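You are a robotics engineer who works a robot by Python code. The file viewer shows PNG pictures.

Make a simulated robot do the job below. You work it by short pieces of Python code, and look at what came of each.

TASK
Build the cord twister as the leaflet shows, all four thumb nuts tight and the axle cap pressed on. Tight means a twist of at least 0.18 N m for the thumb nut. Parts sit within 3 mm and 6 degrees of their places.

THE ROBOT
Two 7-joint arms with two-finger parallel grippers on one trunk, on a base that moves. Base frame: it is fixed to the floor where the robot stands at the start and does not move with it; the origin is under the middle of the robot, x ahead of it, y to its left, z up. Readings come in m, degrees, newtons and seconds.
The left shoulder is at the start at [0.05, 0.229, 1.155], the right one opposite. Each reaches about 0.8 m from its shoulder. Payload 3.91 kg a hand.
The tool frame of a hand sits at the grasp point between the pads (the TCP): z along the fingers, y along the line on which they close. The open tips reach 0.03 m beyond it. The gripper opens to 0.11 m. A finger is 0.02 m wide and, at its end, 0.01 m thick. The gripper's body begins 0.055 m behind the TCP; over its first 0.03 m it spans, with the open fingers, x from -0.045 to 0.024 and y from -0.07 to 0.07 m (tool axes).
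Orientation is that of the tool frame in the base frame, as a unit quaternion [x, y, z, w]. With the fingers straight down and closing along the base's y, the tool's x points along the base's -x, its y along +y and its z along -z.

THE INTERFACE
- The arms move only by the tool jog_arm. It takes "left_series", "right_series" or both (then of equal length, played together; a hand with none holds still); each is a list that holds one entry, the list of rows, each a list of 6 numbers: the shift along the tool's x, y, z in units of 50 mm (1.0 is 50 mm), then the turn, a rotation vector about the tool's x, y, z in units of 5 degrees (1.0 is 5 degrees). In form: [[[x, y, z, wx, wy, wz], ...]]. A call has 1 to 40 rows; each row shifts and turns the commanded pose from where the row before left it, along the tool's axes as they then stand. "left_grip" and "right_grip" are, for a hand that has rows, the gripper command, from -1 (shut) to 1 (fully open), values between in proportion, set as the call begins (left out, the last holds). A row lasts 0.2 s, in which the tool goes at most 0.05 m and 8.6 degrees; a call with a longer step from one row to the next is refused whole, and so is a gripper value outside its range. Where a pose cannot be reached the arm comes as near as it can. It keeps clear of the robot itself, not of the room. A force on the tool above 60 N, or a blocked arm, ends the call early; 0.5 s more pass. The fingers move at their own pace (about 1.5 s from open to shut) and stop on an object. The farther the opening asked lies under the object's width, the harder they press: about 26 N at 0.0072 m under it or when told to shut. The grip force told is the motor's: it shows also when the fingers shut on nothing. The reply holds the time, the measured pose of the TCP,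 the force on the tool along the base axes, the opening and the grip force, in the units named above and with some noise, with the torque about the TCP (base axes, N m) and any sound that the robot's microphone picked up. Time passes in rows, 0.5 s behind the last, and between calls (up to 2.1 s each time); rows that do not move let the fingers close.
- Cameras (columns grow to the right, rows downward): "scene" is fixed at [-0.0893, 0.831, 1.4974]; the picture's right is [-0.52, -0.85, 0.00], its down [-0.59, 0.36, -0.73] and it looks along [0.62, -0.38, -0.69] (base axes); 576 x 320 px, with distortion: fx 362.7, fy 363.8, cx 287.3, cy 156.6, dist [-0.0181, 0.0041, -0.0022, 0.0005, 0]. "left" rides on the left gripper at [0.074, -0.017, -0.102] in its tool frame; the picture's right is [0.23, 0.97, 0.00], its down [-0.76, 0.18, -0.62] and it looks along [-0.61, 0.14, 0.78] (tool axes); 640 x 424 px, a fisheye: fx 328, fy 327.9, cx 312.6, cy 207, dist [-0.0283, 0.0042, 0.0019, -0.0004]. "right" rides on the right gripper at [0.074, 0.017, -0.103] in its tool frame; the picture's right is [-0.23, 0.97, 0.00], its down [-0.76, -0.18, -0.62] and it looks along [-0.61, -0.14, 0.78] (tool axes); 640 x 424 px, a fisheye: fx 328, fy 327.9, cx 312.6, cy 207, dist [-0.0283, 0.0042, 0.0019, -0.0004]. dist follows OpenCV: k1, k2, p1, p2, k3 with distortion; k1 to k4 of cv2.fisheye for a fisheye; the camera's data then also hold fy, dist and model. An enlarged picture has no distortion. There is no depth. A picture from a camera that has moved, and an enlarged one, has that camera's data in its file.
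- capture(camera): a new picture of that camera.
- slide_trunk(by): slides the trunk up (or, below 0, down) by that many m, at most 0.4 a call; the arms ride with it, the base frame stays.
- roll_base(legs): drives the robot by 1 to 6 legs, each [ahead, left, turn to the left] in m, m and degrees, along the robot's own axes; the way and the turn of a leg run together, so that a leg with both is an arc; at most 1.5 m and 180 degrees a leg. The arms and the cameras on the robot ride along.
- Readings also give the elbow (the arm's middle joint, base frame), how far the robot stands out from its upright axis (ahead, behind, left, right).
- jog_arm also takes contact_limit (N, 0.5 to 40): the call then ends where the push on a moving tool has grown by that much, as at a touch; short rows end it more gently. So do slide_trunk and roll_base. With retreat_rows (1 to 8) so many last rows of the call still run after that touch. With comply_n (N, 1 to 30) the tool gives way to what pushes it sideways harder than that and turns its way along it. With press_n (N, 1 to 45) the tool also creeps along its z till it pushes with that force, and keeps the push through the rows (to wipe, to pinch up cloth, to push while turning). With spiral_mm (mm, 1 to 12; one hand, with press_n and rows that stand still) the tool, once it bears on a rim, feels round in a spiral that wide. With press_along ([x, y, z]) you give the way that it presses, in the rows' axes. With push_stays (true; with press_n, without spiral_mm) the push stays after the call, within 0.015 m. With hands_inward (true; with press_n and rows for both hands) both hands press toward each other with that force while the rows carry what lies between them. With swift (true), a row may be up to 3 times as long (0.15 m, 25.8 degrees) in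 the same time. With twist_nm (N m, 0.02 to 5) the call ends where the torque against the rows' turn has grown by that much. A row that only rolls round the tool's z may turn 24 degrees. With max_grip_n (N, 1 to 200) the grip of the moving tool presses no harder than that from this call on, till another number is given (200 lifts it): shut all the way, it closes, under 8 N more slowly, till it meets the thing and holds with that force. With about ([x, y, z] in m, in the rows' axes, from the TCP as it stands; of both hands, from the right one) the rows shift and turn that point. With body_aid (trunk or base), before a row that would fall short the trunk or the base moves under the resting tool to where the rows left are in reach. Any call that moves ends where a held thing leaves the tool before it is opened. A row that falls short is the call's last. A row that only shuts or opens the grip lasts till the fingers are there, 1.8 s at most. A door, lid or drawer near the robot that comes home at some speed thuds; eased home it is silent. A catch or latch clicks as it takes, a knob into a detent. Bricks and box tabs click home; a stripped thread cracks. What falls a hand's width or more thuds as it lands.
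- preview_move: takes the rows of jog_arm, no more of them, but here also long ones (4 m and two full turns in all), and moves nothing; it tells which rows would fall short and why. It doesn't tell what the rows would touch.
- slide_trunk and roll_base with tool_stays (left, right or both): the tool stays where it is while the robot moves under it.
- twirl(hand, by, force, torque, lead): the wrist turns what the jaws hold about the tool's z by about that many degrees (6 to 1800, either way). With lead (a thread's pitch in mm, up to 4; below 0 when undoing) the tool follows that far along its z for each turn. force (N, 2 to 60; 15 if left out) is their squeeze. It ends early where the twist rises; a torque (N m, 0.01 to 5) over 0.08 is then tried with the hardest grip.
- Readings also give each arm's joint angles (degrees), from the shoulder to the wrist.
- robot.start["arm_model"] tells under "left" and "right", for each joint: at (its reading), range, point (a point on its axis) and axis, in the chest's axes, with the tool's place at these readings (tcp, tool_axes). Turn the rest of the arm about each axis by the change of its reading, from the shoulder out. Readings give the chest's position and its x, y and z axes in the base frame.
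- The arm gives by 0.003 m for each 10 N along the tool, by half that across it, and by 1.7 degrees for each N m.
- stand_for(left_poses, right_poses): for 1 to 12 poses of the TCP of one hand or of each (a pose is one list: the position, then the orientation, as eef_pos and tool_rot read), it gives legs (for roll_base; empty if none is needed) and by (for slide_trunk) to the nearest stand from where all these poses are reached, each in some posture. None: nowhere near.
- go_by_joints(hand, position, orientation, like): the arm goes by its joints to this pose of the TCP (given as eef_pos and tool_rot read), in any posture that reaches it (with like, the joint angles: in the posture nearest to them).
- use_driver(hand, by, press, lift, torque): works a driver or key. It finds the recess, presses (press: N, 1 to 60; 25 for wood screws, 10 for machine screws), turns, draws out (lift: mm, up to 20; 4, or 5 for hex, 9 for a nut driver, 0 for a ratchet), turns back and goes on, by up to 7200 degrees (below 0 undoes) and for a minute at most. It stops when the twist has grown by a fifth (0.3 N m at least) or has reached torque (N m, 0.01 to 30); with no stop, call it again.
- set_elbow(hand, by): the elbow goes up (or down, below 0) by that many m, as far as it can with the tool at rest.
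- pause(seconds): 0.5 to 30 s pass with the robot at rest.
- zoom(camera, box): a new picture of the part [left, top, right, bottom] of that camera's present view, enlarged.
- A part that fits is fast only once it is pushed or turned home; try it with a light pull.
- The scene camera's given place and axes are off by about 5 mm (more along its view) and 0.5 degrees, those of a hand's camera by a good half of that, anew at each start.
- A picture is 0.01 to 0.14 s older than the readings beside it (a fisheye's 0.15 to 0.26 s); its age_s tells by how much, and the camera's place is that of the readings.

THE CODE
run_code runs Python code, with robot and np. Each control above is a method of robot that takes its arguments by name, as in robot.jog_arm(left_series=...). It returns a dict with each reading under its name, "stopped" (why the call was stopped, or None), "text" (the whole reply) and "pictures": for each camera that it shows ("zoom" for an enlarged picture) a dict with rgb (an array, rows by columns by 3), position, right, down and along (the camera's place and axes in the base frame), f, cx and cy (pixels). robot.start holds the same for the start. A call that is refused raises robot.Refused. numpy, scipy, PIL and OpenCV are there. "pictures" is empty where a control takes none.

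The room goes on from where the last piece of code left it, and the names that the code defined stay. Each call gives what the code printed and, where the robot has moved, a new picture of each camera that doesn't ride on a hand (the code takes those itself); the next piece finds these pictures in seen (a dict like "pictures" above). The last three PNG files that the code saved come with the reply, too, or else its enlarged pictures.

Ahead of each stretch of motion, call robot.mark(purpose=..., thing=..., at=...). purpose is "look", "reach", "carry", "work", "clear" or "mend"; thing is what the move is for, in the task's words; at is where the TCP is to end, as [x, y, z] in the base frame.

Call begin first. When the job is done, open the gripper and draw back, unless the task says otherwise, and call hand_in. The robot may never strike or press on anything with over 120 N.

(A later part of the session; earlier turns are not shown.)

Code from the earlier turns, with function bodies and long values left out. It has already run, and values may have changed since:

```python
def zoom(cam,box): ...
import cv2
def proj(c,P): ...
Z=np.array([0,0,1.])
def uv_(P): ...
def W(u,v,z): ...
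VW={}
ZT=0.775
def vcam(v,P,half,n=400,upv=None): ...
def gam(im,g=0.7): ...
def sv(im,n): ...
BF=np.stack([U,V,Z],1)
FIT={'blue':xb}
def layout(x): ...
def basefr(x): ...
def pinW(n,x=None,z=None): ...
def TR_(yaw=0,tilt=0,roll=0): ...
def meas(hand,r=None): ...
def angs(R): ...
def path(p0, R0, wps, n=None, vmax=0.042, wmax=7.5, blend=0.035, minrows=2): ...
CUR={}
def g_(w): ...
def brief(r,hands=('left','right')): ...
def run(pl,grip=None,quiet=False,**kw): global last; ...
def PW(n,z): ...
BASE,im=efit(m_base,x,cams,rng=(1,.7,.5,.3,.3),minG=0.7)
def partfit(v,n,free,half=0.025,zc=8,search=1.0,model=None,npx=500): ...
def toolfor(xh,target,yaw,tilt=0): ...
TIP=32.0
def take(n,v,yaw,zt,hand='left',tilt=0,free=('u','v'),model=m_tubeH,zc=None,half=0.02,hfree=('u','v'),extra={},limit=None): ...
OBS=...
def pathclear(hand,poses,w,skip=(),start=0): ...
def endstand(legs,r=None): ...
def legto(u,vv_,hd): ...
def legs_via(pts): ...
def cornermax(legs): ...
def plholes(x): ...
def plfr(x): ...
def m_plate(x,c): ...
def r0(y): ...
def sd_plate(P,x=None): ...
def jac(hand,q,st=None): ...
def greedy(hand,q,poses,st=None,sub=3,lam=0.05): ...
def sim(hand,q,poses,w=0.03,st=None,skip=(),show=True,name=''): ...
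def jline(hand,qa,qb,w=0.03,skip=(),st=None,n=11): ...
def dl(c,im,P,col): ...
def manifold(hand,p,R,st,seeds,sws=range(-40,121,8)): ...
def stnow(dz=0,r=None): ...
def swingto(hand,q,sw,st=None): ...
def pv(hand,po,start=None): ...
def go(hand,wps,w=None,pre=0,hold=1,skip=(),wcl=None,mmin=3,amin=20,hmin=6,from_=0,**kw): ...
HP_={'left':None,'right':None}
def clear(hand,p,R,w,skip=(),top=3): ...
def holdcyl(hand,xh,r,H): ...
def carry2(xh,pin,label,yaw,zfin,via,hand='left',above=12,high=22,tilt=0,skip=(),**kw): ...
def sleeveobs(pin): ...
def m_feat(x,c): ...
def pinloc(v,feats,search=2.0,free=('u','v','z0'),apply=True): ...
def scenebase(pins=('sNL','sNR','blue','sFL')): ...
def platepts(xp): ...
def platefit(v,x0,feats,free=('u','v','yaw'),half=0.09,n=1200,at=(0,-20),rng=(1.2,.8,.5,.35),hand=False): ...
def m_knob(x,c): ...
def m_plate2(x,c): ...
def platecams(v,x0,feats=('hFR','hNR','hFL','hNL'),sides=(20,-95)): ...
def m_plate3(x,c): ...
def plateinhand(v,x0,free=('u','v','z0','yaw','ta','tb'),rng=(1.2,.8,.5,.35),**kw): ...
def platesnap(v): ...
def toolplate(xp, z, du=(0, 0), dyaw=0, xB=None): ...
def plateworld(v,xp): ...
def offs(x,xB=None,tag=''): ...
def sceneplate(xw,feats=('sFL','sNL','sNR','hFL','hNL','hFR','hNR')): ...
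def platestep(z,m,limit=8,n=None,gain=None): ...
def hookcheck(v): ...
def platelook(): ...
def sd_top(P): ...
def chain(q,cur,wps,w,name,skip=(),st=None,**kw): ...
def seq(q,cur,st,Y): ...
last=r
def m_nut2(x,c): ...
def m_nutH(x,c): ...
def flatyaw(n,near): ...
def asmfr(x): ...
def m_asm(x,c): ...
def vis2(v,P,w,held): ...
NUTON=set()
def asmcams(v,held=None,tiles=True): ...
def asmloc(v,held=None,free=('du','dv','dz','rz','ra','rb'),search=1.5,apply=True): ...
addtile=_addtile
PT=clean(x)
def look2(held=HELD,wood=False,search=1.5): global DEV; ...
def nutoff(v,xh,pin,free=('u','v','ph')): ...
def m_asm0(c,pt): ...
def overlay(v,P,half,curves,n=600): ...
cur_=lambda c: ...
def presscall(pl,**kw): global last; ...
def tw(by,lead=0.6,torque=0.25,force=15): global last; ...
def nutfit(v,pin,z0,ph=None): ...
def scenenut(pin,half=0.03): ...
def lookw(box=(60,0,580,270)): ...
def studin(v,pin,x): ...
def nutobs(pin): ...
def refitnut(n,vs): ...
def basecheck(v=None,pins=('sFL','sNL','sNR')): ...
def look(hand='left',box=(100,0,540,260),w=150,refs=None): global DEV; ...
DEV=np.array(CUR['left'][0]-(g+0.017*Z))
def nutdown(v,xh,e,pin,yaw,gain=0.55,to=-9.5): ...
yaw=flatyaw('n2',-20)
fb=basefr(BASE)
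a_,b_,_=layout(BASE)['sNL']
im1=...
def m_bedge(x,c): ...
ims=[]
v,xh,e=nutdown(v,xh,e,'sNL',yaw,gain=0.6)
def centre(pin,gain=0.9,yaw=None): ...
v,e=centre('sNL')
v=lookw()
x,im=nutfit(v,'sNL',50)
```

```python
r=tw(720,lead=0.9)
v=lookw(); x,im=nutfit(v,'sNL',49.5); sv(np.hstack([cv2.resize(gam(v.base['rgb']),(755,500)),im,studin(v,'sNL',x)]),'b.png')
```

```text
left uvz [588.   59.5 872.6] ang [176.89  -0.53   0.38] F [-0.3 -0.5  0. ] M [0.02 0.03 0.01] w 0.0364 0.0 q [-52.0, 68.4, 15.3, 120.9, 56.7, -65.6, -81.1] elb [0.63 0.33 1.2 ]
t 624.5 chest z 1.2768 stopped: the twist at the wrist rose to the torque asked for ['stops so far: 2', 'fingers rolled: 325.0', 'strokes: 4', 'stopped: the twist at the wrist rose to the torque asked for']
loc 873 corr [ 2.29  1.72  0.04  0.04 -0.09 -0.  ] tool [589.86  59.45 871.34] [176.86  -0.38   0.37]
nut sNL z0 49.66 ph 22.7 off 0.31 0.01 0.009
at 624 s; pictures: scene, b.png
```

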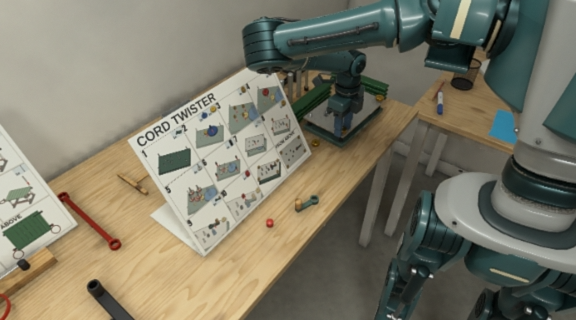

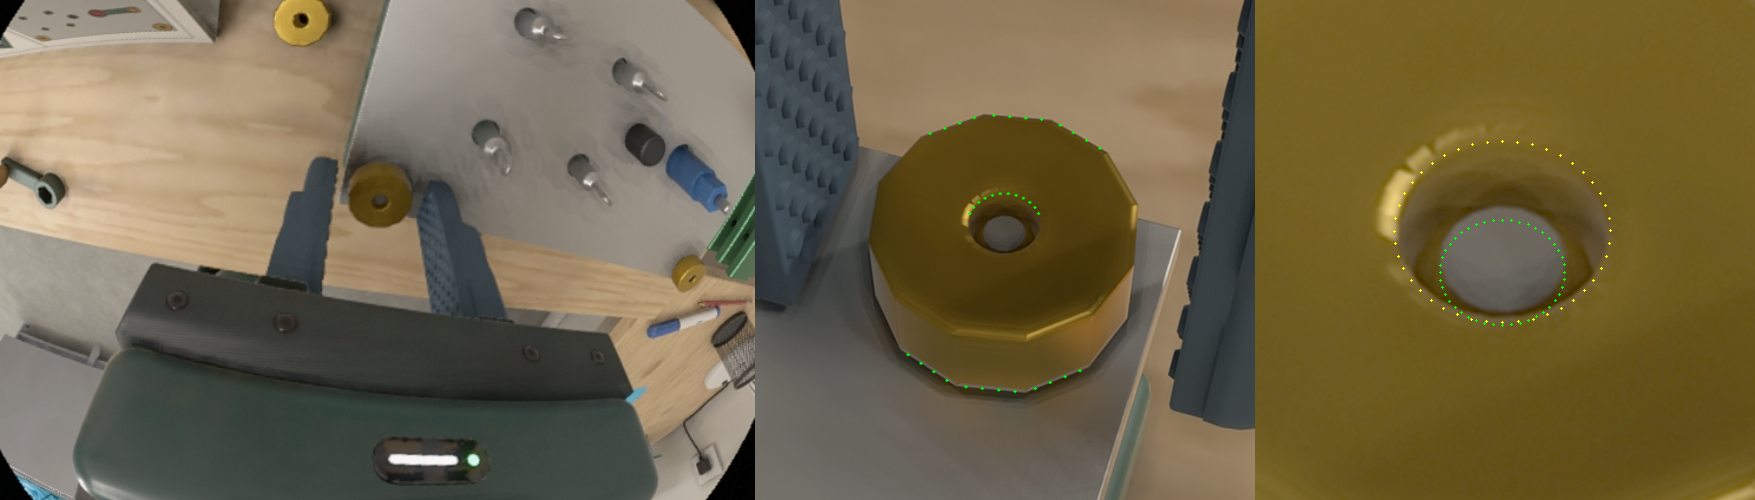

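```python
v.name='L16'; VW['L16']=v; addtile(v,PW('n1',8),40); addtile(v,pinW('blue',z=76),35)
HP_['left']=None; nutobs('sNL'); p0,R0_=CUR['left']; yaw=flatyaw('n1',-88); g=PW('n1',3.2+TIP); print(yaw)
oth=tuple(k for k in OBS if k!='leaf')
print([(yw,clear('left',pinW('sFL',z=52+TIP),TR_(yw),0.034,oth,1)[0][1]) for yw in range(-100,131,10)])
print([(yw,clear('left',pinW('sFL',z=52+TIP),TR_(yw),0.033,('leaf','sFL','top'),1)[0]) for yw in range(-80,111,15)])
wn=[(p0+0.03*Z,R0_),(W(0.60,0.068,ZT+0.118),TR_(-105)),(np.r_[g[:2],ZT+0.112],TR_(yaw)),(g+0.017*Z,TR_(yaw))]
po=path(p0,R0_,wn,blend=0.02); q1,*_=sim('left',last['left_joint angles'],po,0.036,skip=('top','n1')); print(pathclear('left',po,0.036,('top','n1','sNL')))
q2,cur=chain(q1,wn[-1],[(g,TR_(yaw))],0.036,'down',skip=('n1',))
t=pinW('sFL',z=61+9+35)
q3,cur=chain(q2,cur,[(g+0.075*Z,TR_(yaw)),(W(0.665,0.058,ZT+0.122),TR_(-60)),(t+0.012*Z,TR_(85)),(t-0.017*Z,TR_(85))],0.024,'carry',skip=('n1','top','sFL'))
for yw in (100,-75): chain(q3,cur,[(cur[0],TR_(yw))],0.033,'yaw %d'%yw,skip=('n1','top','sFL'))
```

```text
-85.48033051468423
[(-100, 8.6), (-90, 23.7), (-80, 37.8), (-70, 51.2), (-60, 44.1), (-50, 38.1), (-40, 33.7), (-30, 31.3), (-20, 31.9), (-10, 35.1), (0, 35.4), (10, 32.1), (20, 31.1), (30, 34.4), (40, 41.2), (50, 46.9), (60, 45.2), (70, 46.0), (80, 48.5), (90, 48.4), (100, 45.8), (110, 45.2), (120, 44.1), (130, 38.1)]
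[(-80, ('slatA', 5.8)), (-65, ('slatA', 5.3)), (-50, ('slatA', 6.8)), (-35, ('hFL', 9.0)), (-20, ('hFL', 9.4)), (-5, ('hFL', 15.7)), (10, ('slatA', 19.2)), (25, ('slatA', 13.3)), (40, ('slatA', 8.8)), (55, ('slatA', 6.1)), (70, ('slatA', 5.3)), (85, ('slatA', 6.4)), (100, ('slatA', 5.8))]
 rows 18 end q [-44.  43.  26. 109.  50. -78. -13.] sw -13 margin J1 9 @1 arm ((71, 'leaf'), 17) hand ((4.9, 'sNL'), 0) maxstep 6.0
[(3.5, 'hNL', 13.0), (3, 'hNL', 13.2), (4, 'hNL', 13.3), (16, 'leaf', 13.3)]
down rows 2 end q [-43.  43.  24. 107.  49. -76. -14.] sw -13 margin J1 22 @0 arm ((63, 'leaf'), 1) hand ((13.3, 'leaf'), 0) maxstep 1.0
carry rows 28 end q [  -7.   21.   43.  100.   21. -108.  125.] sw -67 margin J6 3 @25 arm ((67, 'leaf'), 0) hand ((10.9, 'slatA'), 26) maxstep 8.0
yaw 100 rows 4 end q [  -4.   18.   45.  100.   16. -109.  136.] sw -72 margin J6 6 @3 arm ((74, 'leaf'), 0) hand ((5.8, 'slatA'), 3) maxstep 4.0
yaw -75 rows 24 end q [-32.  52.  24. 100.  56. -84.  -5.] sw -18 margin J6 7 @0 arm ((63, 'leaf'), 19) hand ((5.3, 'slatA'), 2) maxstep 7.0
at 624 s; pictures: 2365_zoom.png, 2366_zoom.png
```

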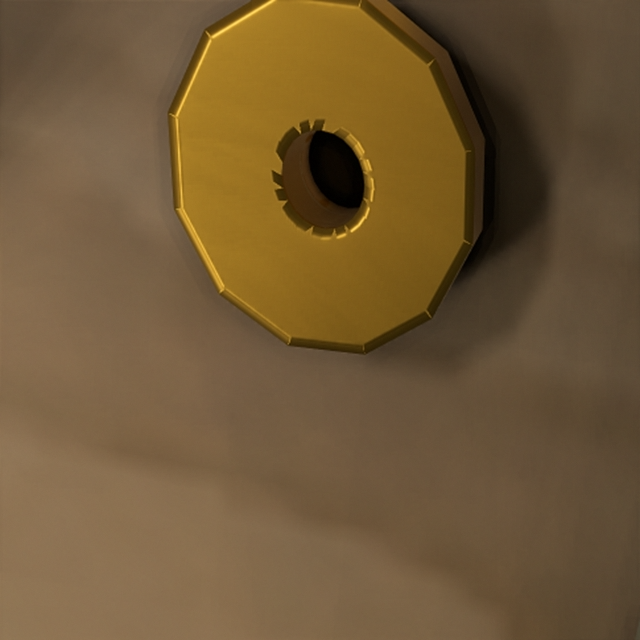

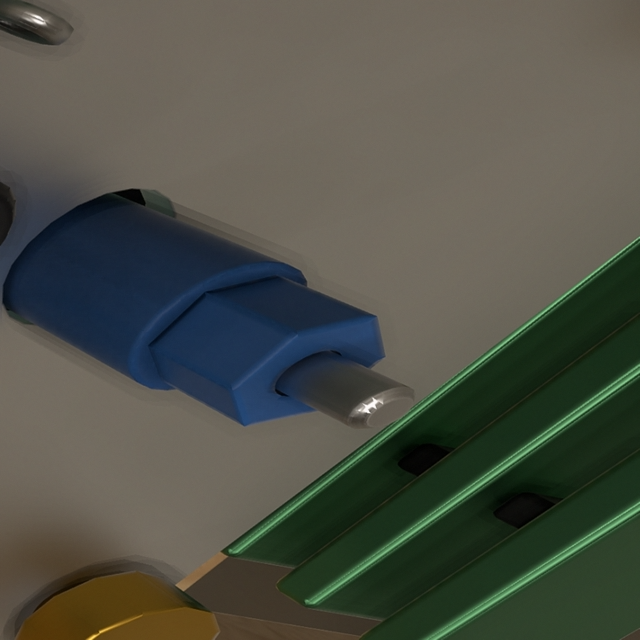

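```python
robot.mark(purpose='reach',thing='thumb nut',at=g.tolist())
wn=[(p0+0.036*Z,R0_),(W(0.597,0.072,ZT+0.125),TR_(-110)),(np.r_[g[:2],ZT+0.112],TR_(yaw)),(g+0.017*Z,TR_(yaw))]
r=go('left',wn,w=0.037,hold=2,skip=('top','n1'),blend=0.02,hmin=4,mmin=6)
v=look(); x,im=partfit(v,'n1',['u','v','ph'],half=0.024,zc=8); sv(np.hstack([cv2.resize(gam(v.base['rgb']),(755,500)),im]),'a.png')
```

```text
sim rows 18 end q [-44.  43.  26. 109.  50. -78. -13.] sw -13 margin J1 9 @1 arm ((71, 'leaf'), 17) hand ((5.4, 'sNL'), 0) maxstep 7.0
left err mm [-3.9 -0.5  0.5]
left uvz [644.4 103.7 840.4] ang [-85.34   0.35  -0.08] F [0.2 0.6 0.7] M [-0.   -0.03  0.01] w 0.0364 0.1 q [-40.5, 37.3, 28.4, 110.2, 45.9, -83.2, -17.1] elb [0.52 0.37 1.08]
t 628.5 chest z 1.2756 stopped: None ["left joints allow a turn about the tool's z of: [170.0, -190.0]", 'stops so far: 2']
q-pred [ 4. -6.  2.  1. -4. -5. -4.] arm ('leaf', 74)
loc 549 corr [-0.62  1.51 -0.93 -0.    0.09 -0.02] tool [646.25 104.18 840.02] [-85.34   0.27   0.03]
dev [-2.   0.1  0.1]
n1 {'u': np.float64(0.18), 'v': np.float64(-0.17), 'ph': np.float64(-0.06)} 0.056
at 629 s; pictures: scene, a.png
```

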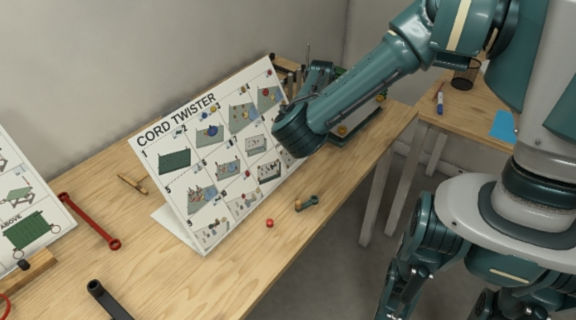

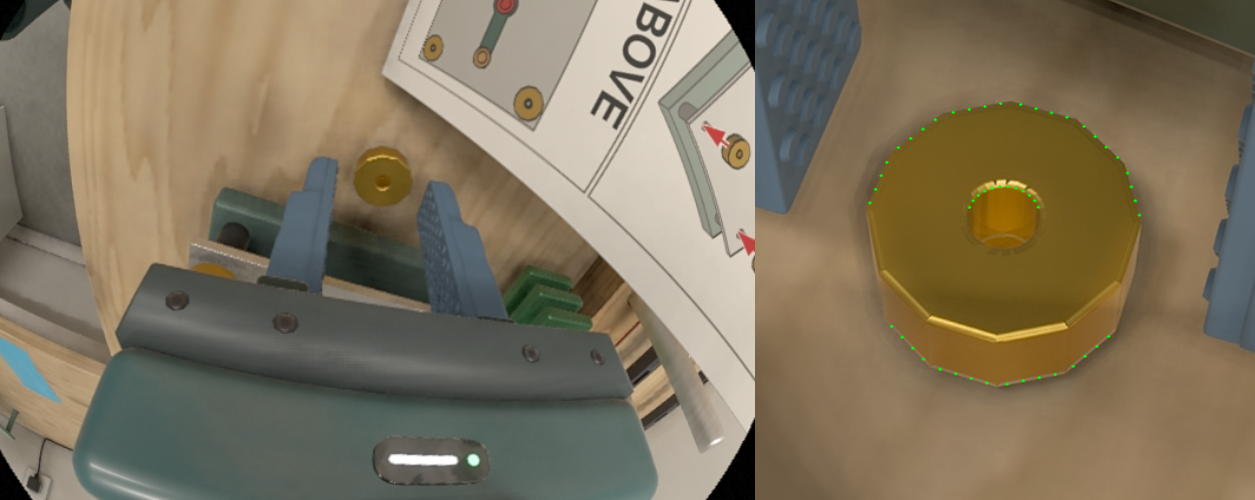

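```python
v.name='L17'; VW['L17']=v
zl=zoom('left',[330,0,530,150]); sv(gam(zl['rgb']),'c.png')
DEV[2]=0.001
v,xh,im0=take('n1',v,yaw,2.8,free=('u','v','ph'),model=m_nutH,zc=8,half=0.024,hfree=('u','v','ph')); del OBS['n1']; holdcyl('left',xh,12.9,14)
assert 0.022<last['left_gripper_width']<0.026 and xh['_rms']<0.1
p0,R0_=CUR['left']; qn=last['left_joint angles']
for yw in (10,40,70):
    wps=[(p0+0.072*Z,R0_),(W(0.668,0.062,ZT+0.116),TR_(-62)),toolfor(xh,pinW('sFL')+0.019*Z,yw),toolfor(xh,pinW('sFL')+0.009*Z,yw)]
    q3,cur=chain(qn,(p0,R0_),wps,0.024,'carry %d'%yw,skip=('sFL',))
sv(im0,'a.png')
```

```text
n1 {'u': np.float64(0.18), 'v': np.float64(-0.17), 'ph': np.float64(-0.06)} 0.056
F [0.2, -0.1, 0.7] None
left uvz [647.7 103.6 823.9] ang [-85.34  -0.22  -0.13] F [0.3 0.3 0.8] M [0.   0.   0.02] w 0.0239 25.6 q [-39.3, 36.7, 26.5, 107.3, 45.0, -80.5, -18.3] elb [0.52 0.37 1.08]
t 630.3 chest z 1.2756 stopped: None ["left joints allow a turn about the tool's z of: [180.0, -190.0]", 'stops so far: 2']
loc 509 corr [-0.26  1.55 -0.99  0.   -0.    0.04] tool [648.3  103.87 823.1 ] [-85.46  -0.23  -0.05]
dev [ 1.1 -0.1 -0. ]
expected in hand [ -0.23   0.13 -35.39]
{'u': -0.52, 'v': 0.14, 'rh': 3.42, 'H': 14.4, 'R': 12.86, 'ph': 104.17, 'zb': 3.85, 'cc': 0.5, 'z0': -35.39, 'ta': 0.0, 'tb': 0.0, '_hand': 1.0, '_rms': 0.02}
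carry 10 rows 17 end q [ -14.   30.   38.  102.   33. -106.   61.] sw -53 margin J6 8 @15 arm ((67, 'leaf'), 0) hand ((11.5, 'hFL'), 8) maxstep 7.0
carry 40 rows 21 end q [  -9.   24.   42.  102.   25. -110.   84.] sw -63 margin J6 4 @19 arm ((67, 'leaf'), 0) hand ((11.9, 'hFL'), 9) maxstep 7.0
carry 70 rows 25 end q [  -3.   18.   46.  102.   16. -113.  106.] sw -74 margin J6 1 @22 arm ((68, 'leaf'), 0) hand ((11.9, 'hFL'), 9) maxstep 7.0
at 630 s; pictures: scene, c.png, a.png
```

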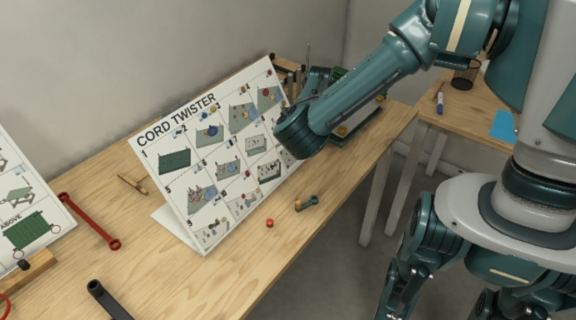

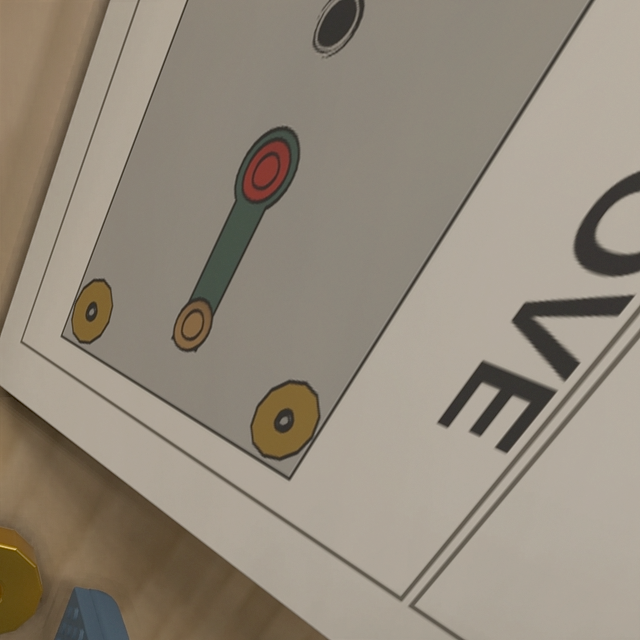

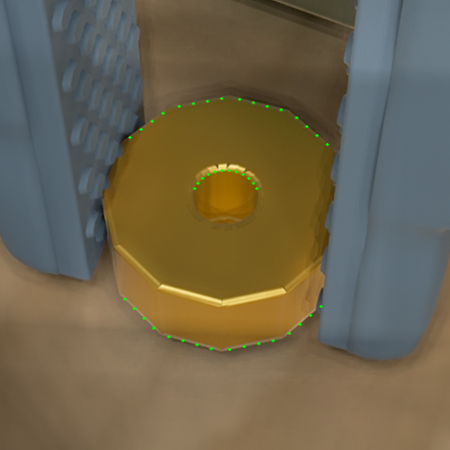

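```python
yaw=10
r=carry2(xh,'sFL','thumb nut',yaw,54,[(p0+0.074*Z,R0_),(W(0.672,0.068,ZT+0.118),TR_(-62))],above=9,high=10,hmin=10,hold=2,mmin=5)
v=look(); xh,e,im=nutoff(v,xh,'sFL'); x_,aim=asmloc(v,(13,17,33),apply=False,free=('du','dv'),search=1)
a_,b_,_=layout(BASE)['sFL']
im1=overlay(v,pinW('sFL',z=50),0.008,lambda c:[(fb.sil(c['position'],2.95,47,54,at=(a_,b_))[0],(255,0,0)),(fb.circ(c['position'],3.8,49,at=(a_,b_))[0],(0,255,0))],450)
sv(aim,'a.png'); sv(np.hstack([cv2.resize(gam(v.base['rgb']),(680,450)),im,im1]),'b.png')
```

```text
sim rows 17 end q [ -14.   30.   38.  102.   34. -106.   61.] sw -53 margin J6 8 @15 arm ((68, 'leaf'), 0) hand ((13.2, 'leaf'), 0) maxstep 7.0
left err mm [-1.4  0.3  0.5]
left uvz [704.9  51.9 893.7] ang [9.69 0.22 0.06] F [ 0.1 -0.2 -0.7] M [-0.01 -0.02 -0.02] w 0.0239 25.8 q [-18.1, 34.5, 34.6, 101.9, 39.5, -102.4, 66.0] elb [0.53 0.29 1.03]
t 634.2 chest z 1.277 stopped: None ["left joints allow a turn about the tool's z of: [260.0, -200.0]", 'stops so far: 2']
q-pred [-4.  5. -3. -0.  6.  3.  5.] arm ('leaf', 74)
loc 383 corr [-0.12 -0.15 -0.49  0.01  0.05  0.05] tool [706.59  51.33 893.05] [9.77 0.23 0.12]
dev [ 0.3 -0.2 -0.2]
in hand {'u': -0.32, 'v': 0.24, 'ph': 105.08} bottom-studtop [ 0.31 -0.06  8.84]
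asm ['e', 'e', 'e', 'e', 'e', 'e', 'h'] {'du': 0.91, 'dv': 1.19} 0.01
at 634 s; pictures: scene, a.png, b.png
```

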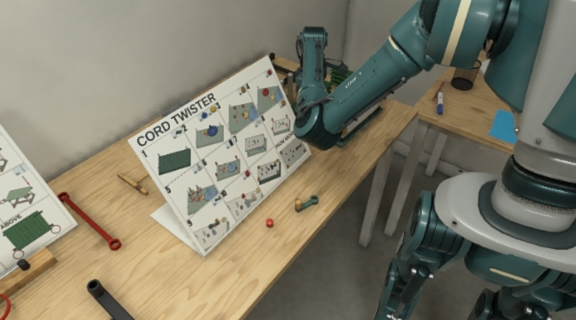

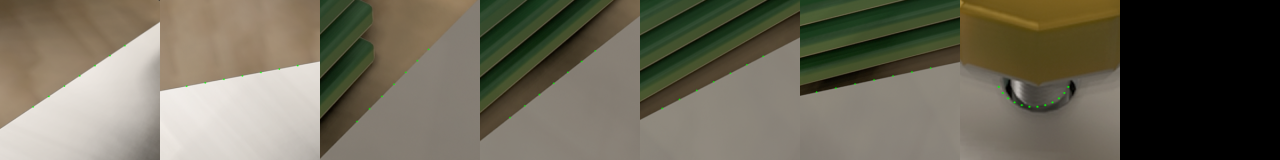

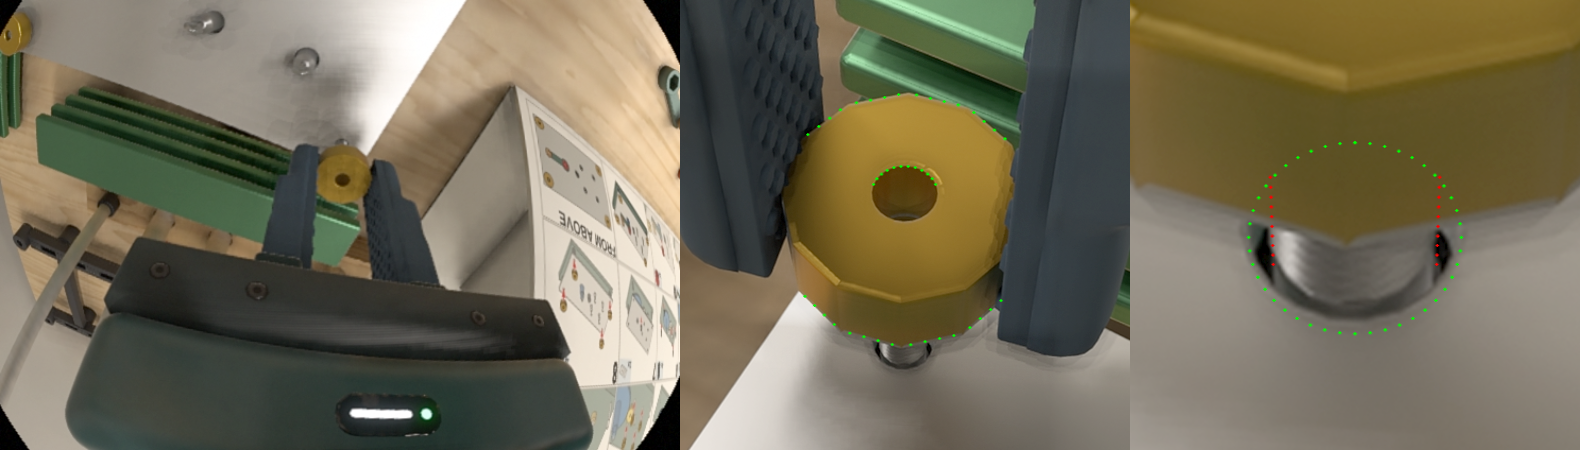

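```python
v,xh,e=nutdown(v,xh,e,'sFL',yaw,gain=0.0)
```

```text
left err mm [-2.   0.7  2.7]
left uvz [704.4  52.1 877.4] ang [10.16 -0.05 -0.25] F [-0.2  1.5  4.3] M [0.06 0.02 0.03] w 0.0234 25.4 q [-18.2, 33.3, 33.6, 100.3, 38.0, -99.6, 65.7] elb [0.53 0.29 1.03]
t 636.0 chest z 1.277 stopped: None ["left joints allow a turn about the tool's z of: [260.0, -200.0]", 'stops so far: 2']
loc 296 corr [ 0.96  0.25 -0.02 -0.03 -0.06  0.03] tool [706.28  51.71 877.44] [10.26 -0.1  -0.23]
dev [-0.2  0.3  2.7]
in hand {'u': -0.33, 'v': 0.23, 'ph': 105.11} bottom-studtop [ 0.24  0.12 -6.76]
at 636 s; pictures: scene, b.png
```

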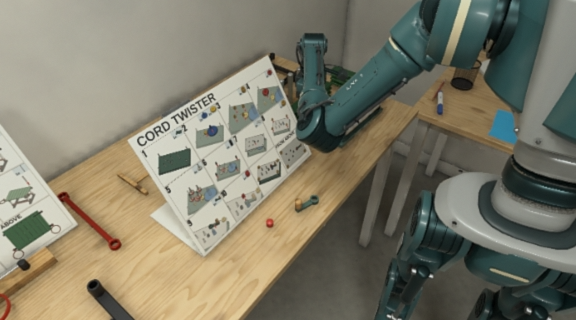

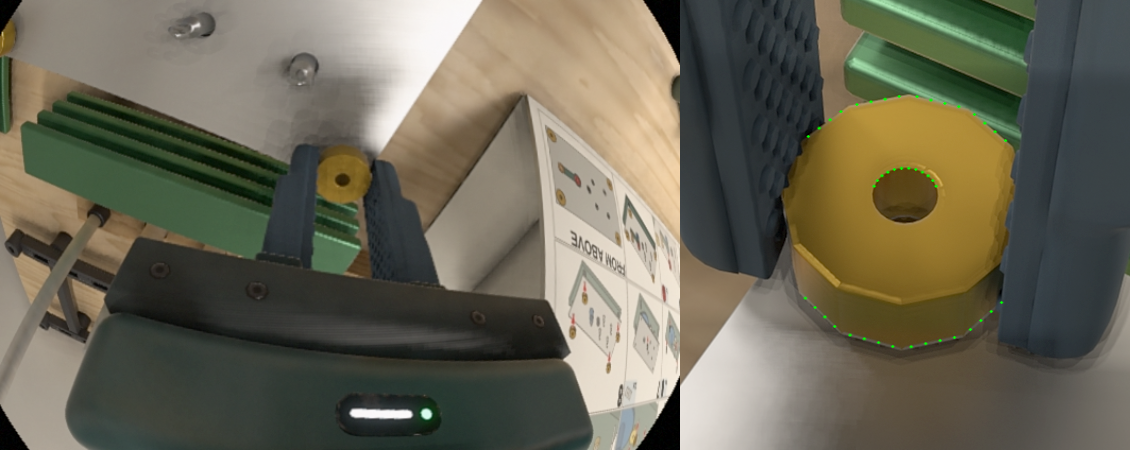

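```python
robot.mark(purpose='work',thing='thumb nut',at=pinW('sFL',z=49+35).tolist())
PROF={90:[12,22,24,20,12],120:[12,22,24,24,24,14],150:[12,22,24,24,24,24,20]}
def roll(deg,w,pre,dz=0.0,**kw):
    global last
    rows=[[0,0,dz/50/pre,0,0,0]]*pre+[[0,0,0,0,0,np.sign(deg)*a*0.999/5] for a in PROF[abs(deg)]]
    r=robot.jog_arm(left_series=[rows],left_grip=g_(w),**kw); last=r; CUR['left']=meas('left',r); y=angs(CUR['left'][1])[0]
    print(deg,'yaw',y,(uv_(CUR['left'][0])*1e3).round(1),'F',(BF.T@r['left_contact_force']).round(1),'M',r['left_moment'][2],'w',r['left_gripper_width'],r['left_gripper_force'],'q6,7',r['left_joint angles'][5:],r['stopped'],[l for l in r['text'].split('\n') if 'leant' in l or 'sound' in l or 'heard' in l])
    assert not r['stopped'] and np.linalg.norm(r['left_contact_force'])<12 and -86<y<78 and 'leant' not in r['text']
    return r
r=roll(90,0.0,0,twist_nm=0.12) if False else None
rows=[[0,0,0,0,0,a*0.999/5] for a in PROF[90]]; r=robot.jog_arm(left_series=[rows],twist_nm=0.12); last=r; brief(r,('left',)); CUR['left']=meas('left',r); assert not r['stopped']; TOT=90
for k in range(2):
    roll(-150,0.033,2,dz=0.4); assert last['left_gripper_force']<3
    roll(150,0.0,3,twist_nm=0.12); TOT+=150
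v=look(); x,im=nutfit(v,'sFL',52); sv(np.hstack([cv2.resize(gam(v.base['rgb']),(755,500)),im,studin(v,'sFL',x)]),'b.png')
```

```text
left uvz [703.5  51.7 876.5] ang [-79.9   -0.1    0.06] F [-2.4 -1.   3.4] M [-0.16  0.01  0.03] w 0.0231 26.5 q [-30.8, 50.7, 24.7, 100.1, 55.3, -84.8, -10.4] elb [0.58 0.32 1.11]
t 637.4 chest z 1.277 stopped: None ["left joints allow a turn about the tool's z of: [170.0, -290.0]", 'stops so far: 2']
-150 yaw 70.43 [704.8  52.4 874.7] F [-0.3 -0.2 -0.5] M 0.0 w 0.0332 0.1 q6,7 [-107.0, 112.0] None []
150 yaw -79.9 [704.9  51.7 875.1] F [-3.1 -2.   0.4] M 0.02 w 0.0243 26.1 q6,7 [-84.1, -10.4] None []
-150 yaw 70.43 [705.8  51.5 875. ] F [ 0.5 -0.4  0.2] M 0.01 w 0.0331 0.1 q6,7 [-107.2, 112.0] None []
150 yaw -79.49 [704.7  51.5 875.1] F [-2.  -1.6  0.3] M 0.05 w 0.0244 25.8 q6,7 [-84.4, -9.9] None []
few matches 4
dev [-0.  -1.1 -2.2]
nut sFL z0 53.35 ph 8.9 off -0.96 -0.01 0.152
at 648 s; pictures: scene, b.png
```

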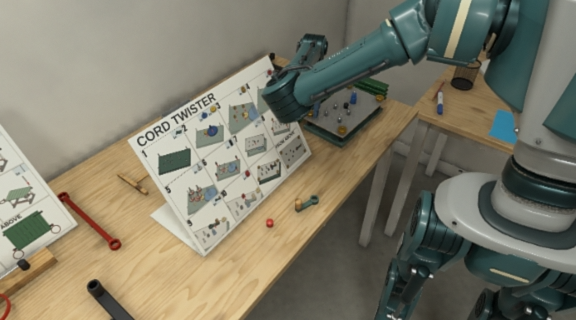

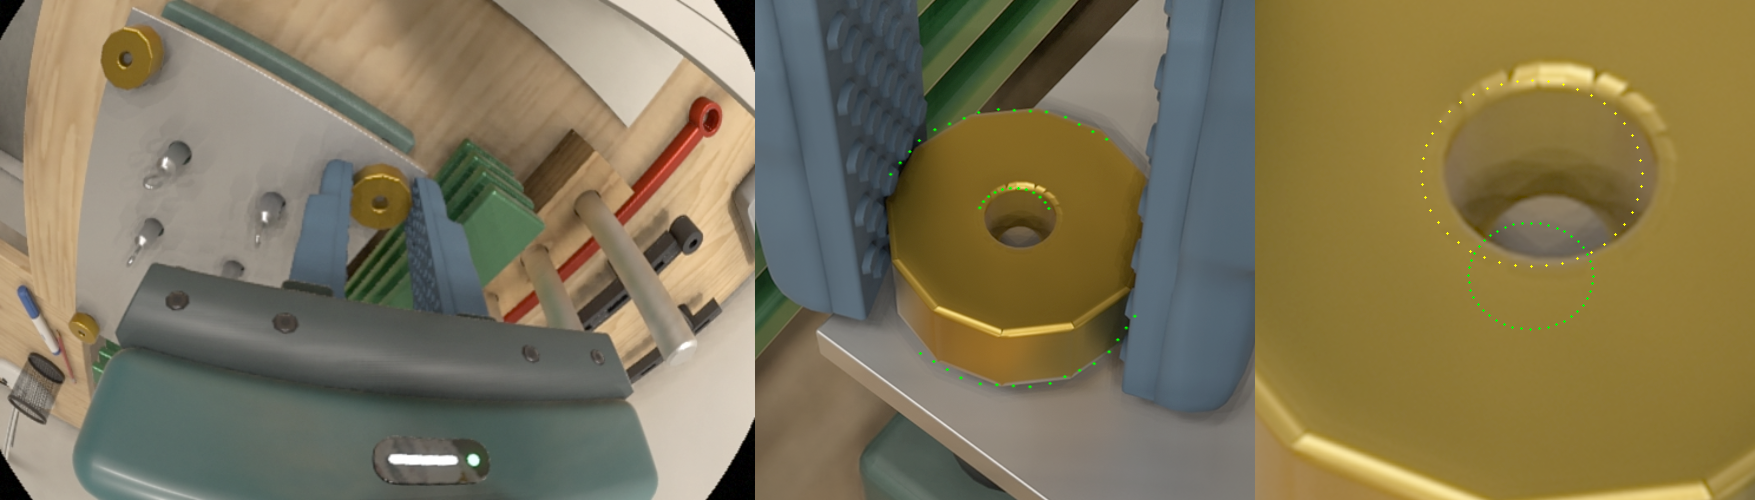

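```python
for k in range(4):
    roll(-150,0.033,2,dz=0.35); assert last['left_gripper_force']<3
    roll(150,0.0,3,twist_nm=0.12); TOT+=150
print(TOT)
v=look(); x,im=nutfit(v,'sFL',51); sv(np.hstack([cv2.resize(gam(v.base['rgb']),(755,500)),im,studin(v,'sFL',x)]),'b.png')
```

```text
-150 yaw 70.43 [705.8  53.3 873.5] F [0.  0.  0.7] M 0.0 w 0.0338 0.0 q6,7 [-106.8, 112.7] None []
150 yaw -79.9 [705.   51.8 874.3] F [-1.4 -2.4 -0.9] M -0.01 w 0.0228 26.0 q6,7 [-84.0, -10.1] None []
-150 yaw 70.27 [705.3  51.9 873.5] F [-0.4 -0.4 -0.3] M 0.0 w 0.033 0.0 q6,7 [-106.5, 113.0] None []
150 yaw -80.05 [704.4  52.7 872.7] F [-0.8 -2.6 -0.6] M -0.02 w 0.0242 26.1 q6,7 [-83.4, -10.0] None []
-150 yaw 70.43 [705.5  52.7 873.5] F [ 0.2 -0.2  0.8] M -0.01 w 0.0332 0.1 q6,7 [-106.0, 113.6] None []
150 yaw -80.15 [704.9  50.6 873.3] F [-2.1 -1.1  0.3] M 0.02 w 0.0243 25.8 q6,7 [-83.0, -9.9] None []
-150 yaw 70.43 [705.8  52.1 872.6] F [ 0.2  0.  -0.2] M -0.03 w 0.0334 0.1 q6,7 [-105.9, 114.1] None []
150 yaw -80.05 [704.9  50.5 873. ] F [-1.6 -2.1 -0.5] M 0.0 w 0.0229 26.5 q6,7 [-82.6, -9.9] None []
990
loc 126 corr [-1.46  0.66 -1.    0.01 -0.19  0.31] tool [703.92  51.99 872.38] [-79.81  -0.42   0.05]
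dev [-1.   1.5 -0.6]
nut sFL z0 49.61 ph 18.2 off -1.17 -0.86 0.037
at 670 s; pictures: scene, b.png
```

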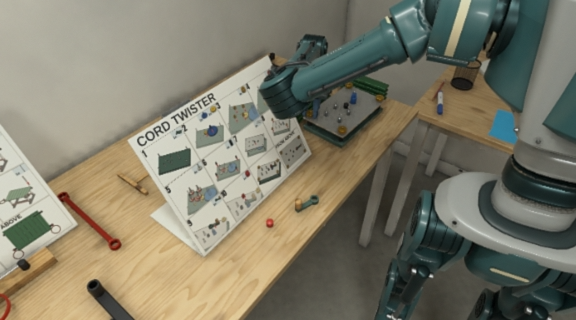

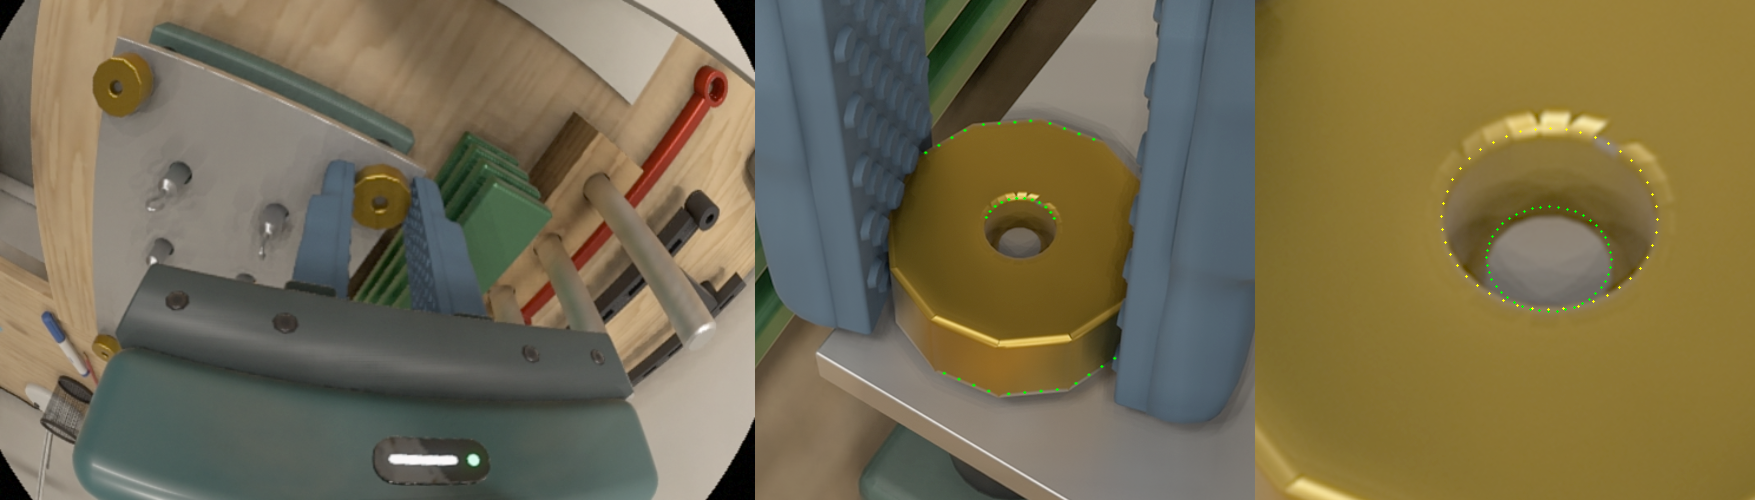

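```python
for d_ in (150,150,90):
    roll(-d_,0.033,2,dz=0.3); assert last['left_gripper_force']<3
    roll(d_,0.0,3,twist_nm=0.12); TOT+=d_
roll(-150,0.033,2,dz=0.0); print(TOT)
r=tw(150,lead=0.9); NUTON.add('sFL')
v=lookw(); x,im=nutfit(v,'sFL',49.5); sv(np.hstack([cv2.resize(gam(v.base['rgb']),(755,500)),im,studin(v,'sFL',x)]),'b.png')
```

```text
-150 yaw 70.27 [704.7  51.8 872.6] F [-0.4 -0.3  0. ] M -0.06 w 0.0327 0.1 q6,7 [-105.8, 114.4] None []
150 yaw -79.64 [704.1  51.4 872.3] F [-1.6  0.2  0.1] M 0.06 w 0.024 26.0 q6,7 [-82.5, -9.2] None []
-150 yaw 70.11 [706.2  51.9 872.9] F [-0.8  0.5  0.6] M 0.01 w 0.0332 0.1 q6,7 [-105.5, 114.3] None []
150 yaw -79.9 [703.8  52.6 871.1] F [-2.1 -0.1 -0.5] M 0.02 w 0.0246 26.0 q6,7 [-82.1, -9.5] None []
-90 yaw 10.27 [704.3  52.3 870.8] F [-1.1 -0.4  0.9] M 0.0 w 0.0336 0.1 q6,7 [-97.2, 67.5] None []
90 yaw -79.74 [703.6  52.2 871.1] F [-1.2 -0.8  0.4] M 0.03 w 0.0245 26.4 q6,7 [-81.8, -9.0] None []
-150 yaw 70.27 [706.2  52.5 871.9] F [0.6 0.1 0.5] M -0.03 w 0.0333 0.1 q6,7 [-105.0, 115.2] None []
1380
left uvz [705.2  51.4 871.1] ang [-80.05  -0.25   0.27] F [0.1 0.3 0.7] M [0.03 0.01 0.  ] w 0.0365 0.1 q [-29.0, 48.0, 25.1, 99.8, 52.4, -86.3, -12.0] elb [0.58 0.32 1.09]
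t 694.9 chest z 1.2767 stopped: None ['stops so far: 2', 'fingers rolled: 150.0', 'strokes: 2']
loc 476 corr [ 0.75  2.17 -0.04  0.02 -0.02 -0.09] tool [705.44  51.75 870.71] [-79.98  -0.11   0.35]
nut sFL z0 48.86 ph 0.0 off 0.04 0.01 0.05
at 695 s; pictures: scene, b.png
```

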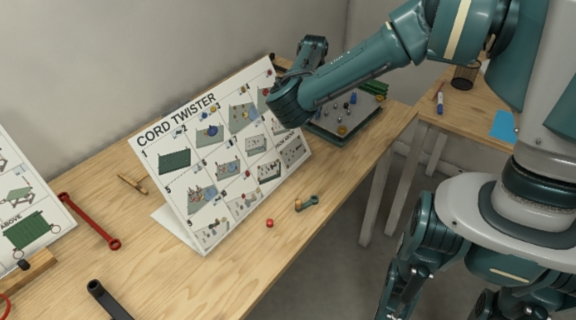

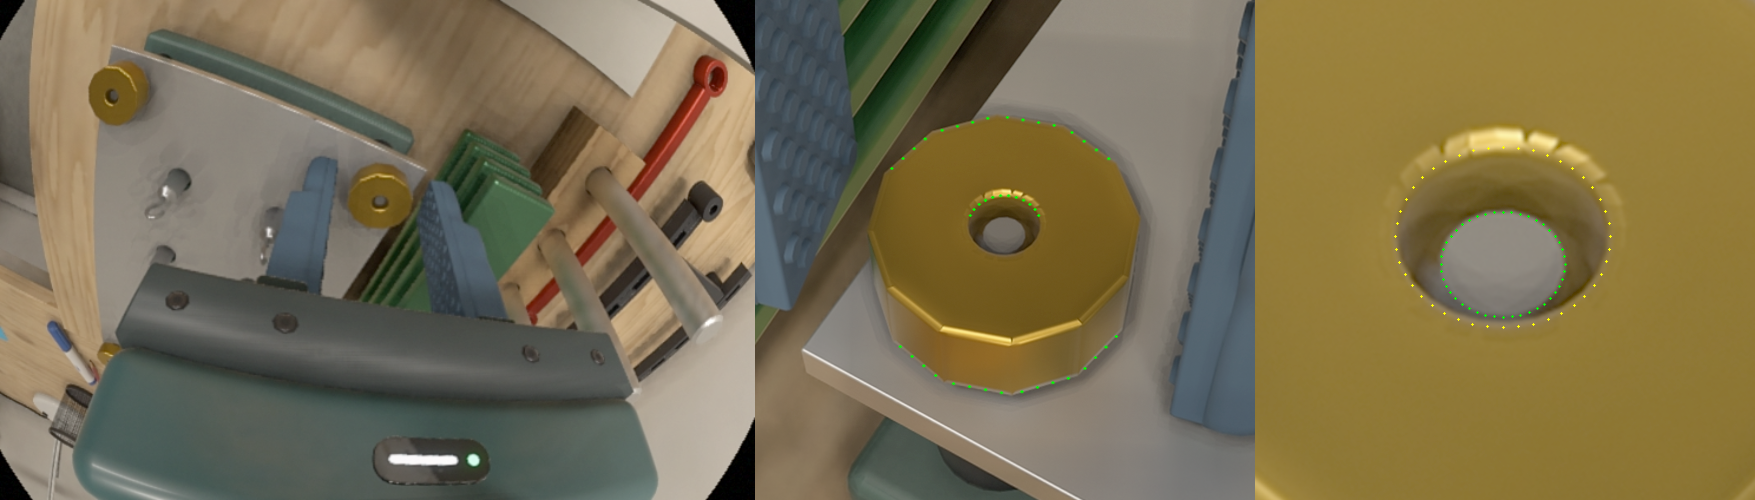

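```python
roll(-120,0.033,1,dz=0.0)
r=tw(120,lead=0.9)
v=lookw(); x,im=nutfit(v,'sFL',49.5); sv(np.hstack([cv2.resize(gam(v.base['rgb']),(755,500)),im,studin(v,'sFL',x)]),'b.png')
```

```text
-120 yaw 40.26 [705.4  52.6 872.4] F [ 0.6  0.9 -0.3] M 0.01 w 0.0326 0.1 q6,7 [-105.0, 85.8] None []
left uvz [703.4  50.9 872.9] ang [35.13 -0.05  0.1 ] F [-0.7  0.4  0.2] M [ 0.01 -0.02  0.  ] w 0.0372 0.1 q [-11.2, 25.0, 38.6, 99.7, 27.3, -104.8, 81.7] elb [0.49 0.26 1.  ]
t 706.5 chest z 1.2767 stopped: the twist at the wrist rose to the torque asked for ['stops so far: 2', 'fingers rolled: 1.0', 'strokes: 2', 'stopped: the twist at the wrist rose to the torque asked for']
loc 615 corr [ 1.03 -1.23  0.79  0.03  0.06  0.04] tool [705.14  51.19 871.18] [35.26 -0.05  0.08]
nut sFL z0 49.78 ph -0.1 off -0.36 -0.18 0.014
at 707 s; pictures: scene, b.png
```

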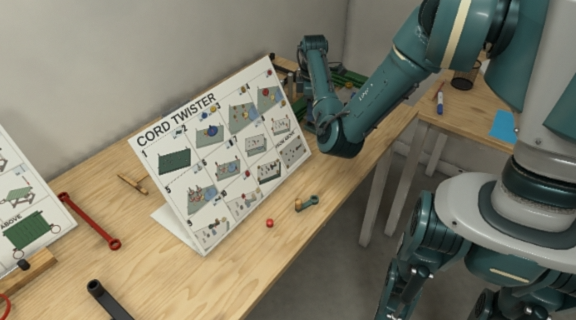

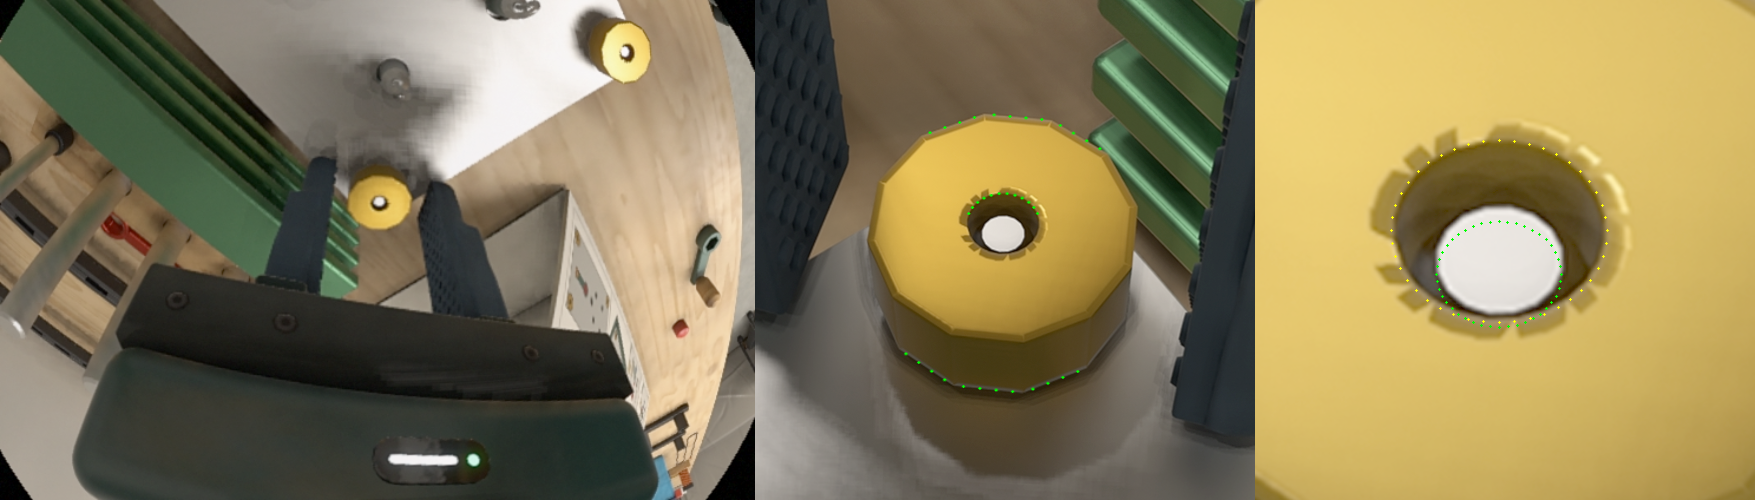

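```python
HP_['left']=None; nutobs('sFL'); p0,R0_=CUR['left']; qn=np.array(last['left_joint angles'])
v.name='L18'; VW['L18']=v
t=pinW('sFR',z=52.3+TIP)
for yw in (4.7,-25.3,-55.3):
    wr=[(p0+0.024*Z,TR_(25)),(W(0.708,-0.13,ZT+0.112),TR_(yw)),(t+0.022*Z,TR_(yw)),(t,TR_(yw))]
    q1,cur=chain(qn,(p0,R0_),wr,0.037,'recheck %d'%yw,skip=('top',))
    gc=PW('crank',2+TIP); YC=FIT['crank']['yaw']-180
    wc=[(t+0.05*Z,TR_(yw)),(W(0.56,-0.03,ZT+0.14),TR_(-60)),(W(0.53,0.2,ZT+0.105),TR_(YC)),(gc+0.04*Z,TR_(YC)),(gc,TR_(YC))]
    q2,cur=chain(q1,cur,wc,0.036,'  crank',skip=('top','crank','sFR'))
    tc=pinW('blue',z=92+10+34)
    q3,cur=chain(q2,cur,[(gc+0.05*Z,TR_(YC)),(W(0.55,0.1,ZT+0.14),TR_(-20)),(tc+0.01*Z,TR_(86.3)),(tc-0.03*Z,TR_(86.3))],0.024,'  on',skip=('top','crank','blue'))
c=vcam(VW['L9'],W(0.54,0.31,ZT+0.012),0.045,700); c2=vcam(VW['L7'],W(0.54,0.31,ZT+0.012),0.045,700); sv(np.hstack([gam(c['rgb']),gam(c2['rgb'])]),'a.png')
```

```text
recheck 4 rows 9 end q [ 23.  30.   5.  70.  25. -98.  67.] sw -63 margin J6 8 @2 arm ((73, 'leaf'), 0) hand ((5.5, 'sFL'), 0) maxstep 8.0
  crank rows 22 end q [-80.  23.  28. 123.  41. -51. -43.] sw 29 margin J1 -19 @19 arm ((115, 'thin'), 0) hand ((12.8, 'blue'), 5) maxstep 11.0
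  on rows 31 end q [  14.    9.   30.   96.    0. -113.  132.] sw -90 margin J1 -20 @2 arm ((130, 'sNL'), 30) hand ((24.8, 'knob'), 30) maxstep 8.0
recheck -25 rows 12 end q [ 23.  34.  -1.  70.  32. -96.  41.] sw -55 margin J6 8 @2 arm ((72, 'leaf'), 0) hand ((5.5, 'sFL'), 0) maxstep 6.0
  crank rows 18 end q [-80.  23.  28. 123.  41. -51. -43.] sw 29 margin J1 -19 @15 arm ((114, 'thin'), 0) hand ((13.5, 'slatB'), 0) maxstep 11.0
  on rows 31 end q [  14.    8.   30.   96.   -0. -113.  132.] sw -90 margin J1 -20 @2 arm ((130, 'sNL'), 30) hand ((24.8, 'knob'), 30) maxstep 8.0
recheck -55 rows 16 end q [ 24.  38.  -7.  70.  37. -94.  14.] sw -48 margin J6 8 @2 arm ((72, 'leaf'), 0) hand ((5.5, 'sFL'), 0) maxstep 7.0
  crank rows 18 end q [-80.  23.  28. 123.  41. -52. -43.] sw 29 margin J1 -19 @15 arm ((113, 'thin'), 0) hand ((14.1, 'blue'), 4) maxstep 11.0
  on rows 31 end q [  14.    8.   30.   96.   -0. -113.  132.] sw -90 margin J1 -20 @2 arm ((130, 'sNL'), 30) hand ((24.8, 'knob'), 30) maxstep 8.0
at 707 s; pictures: a.png
```

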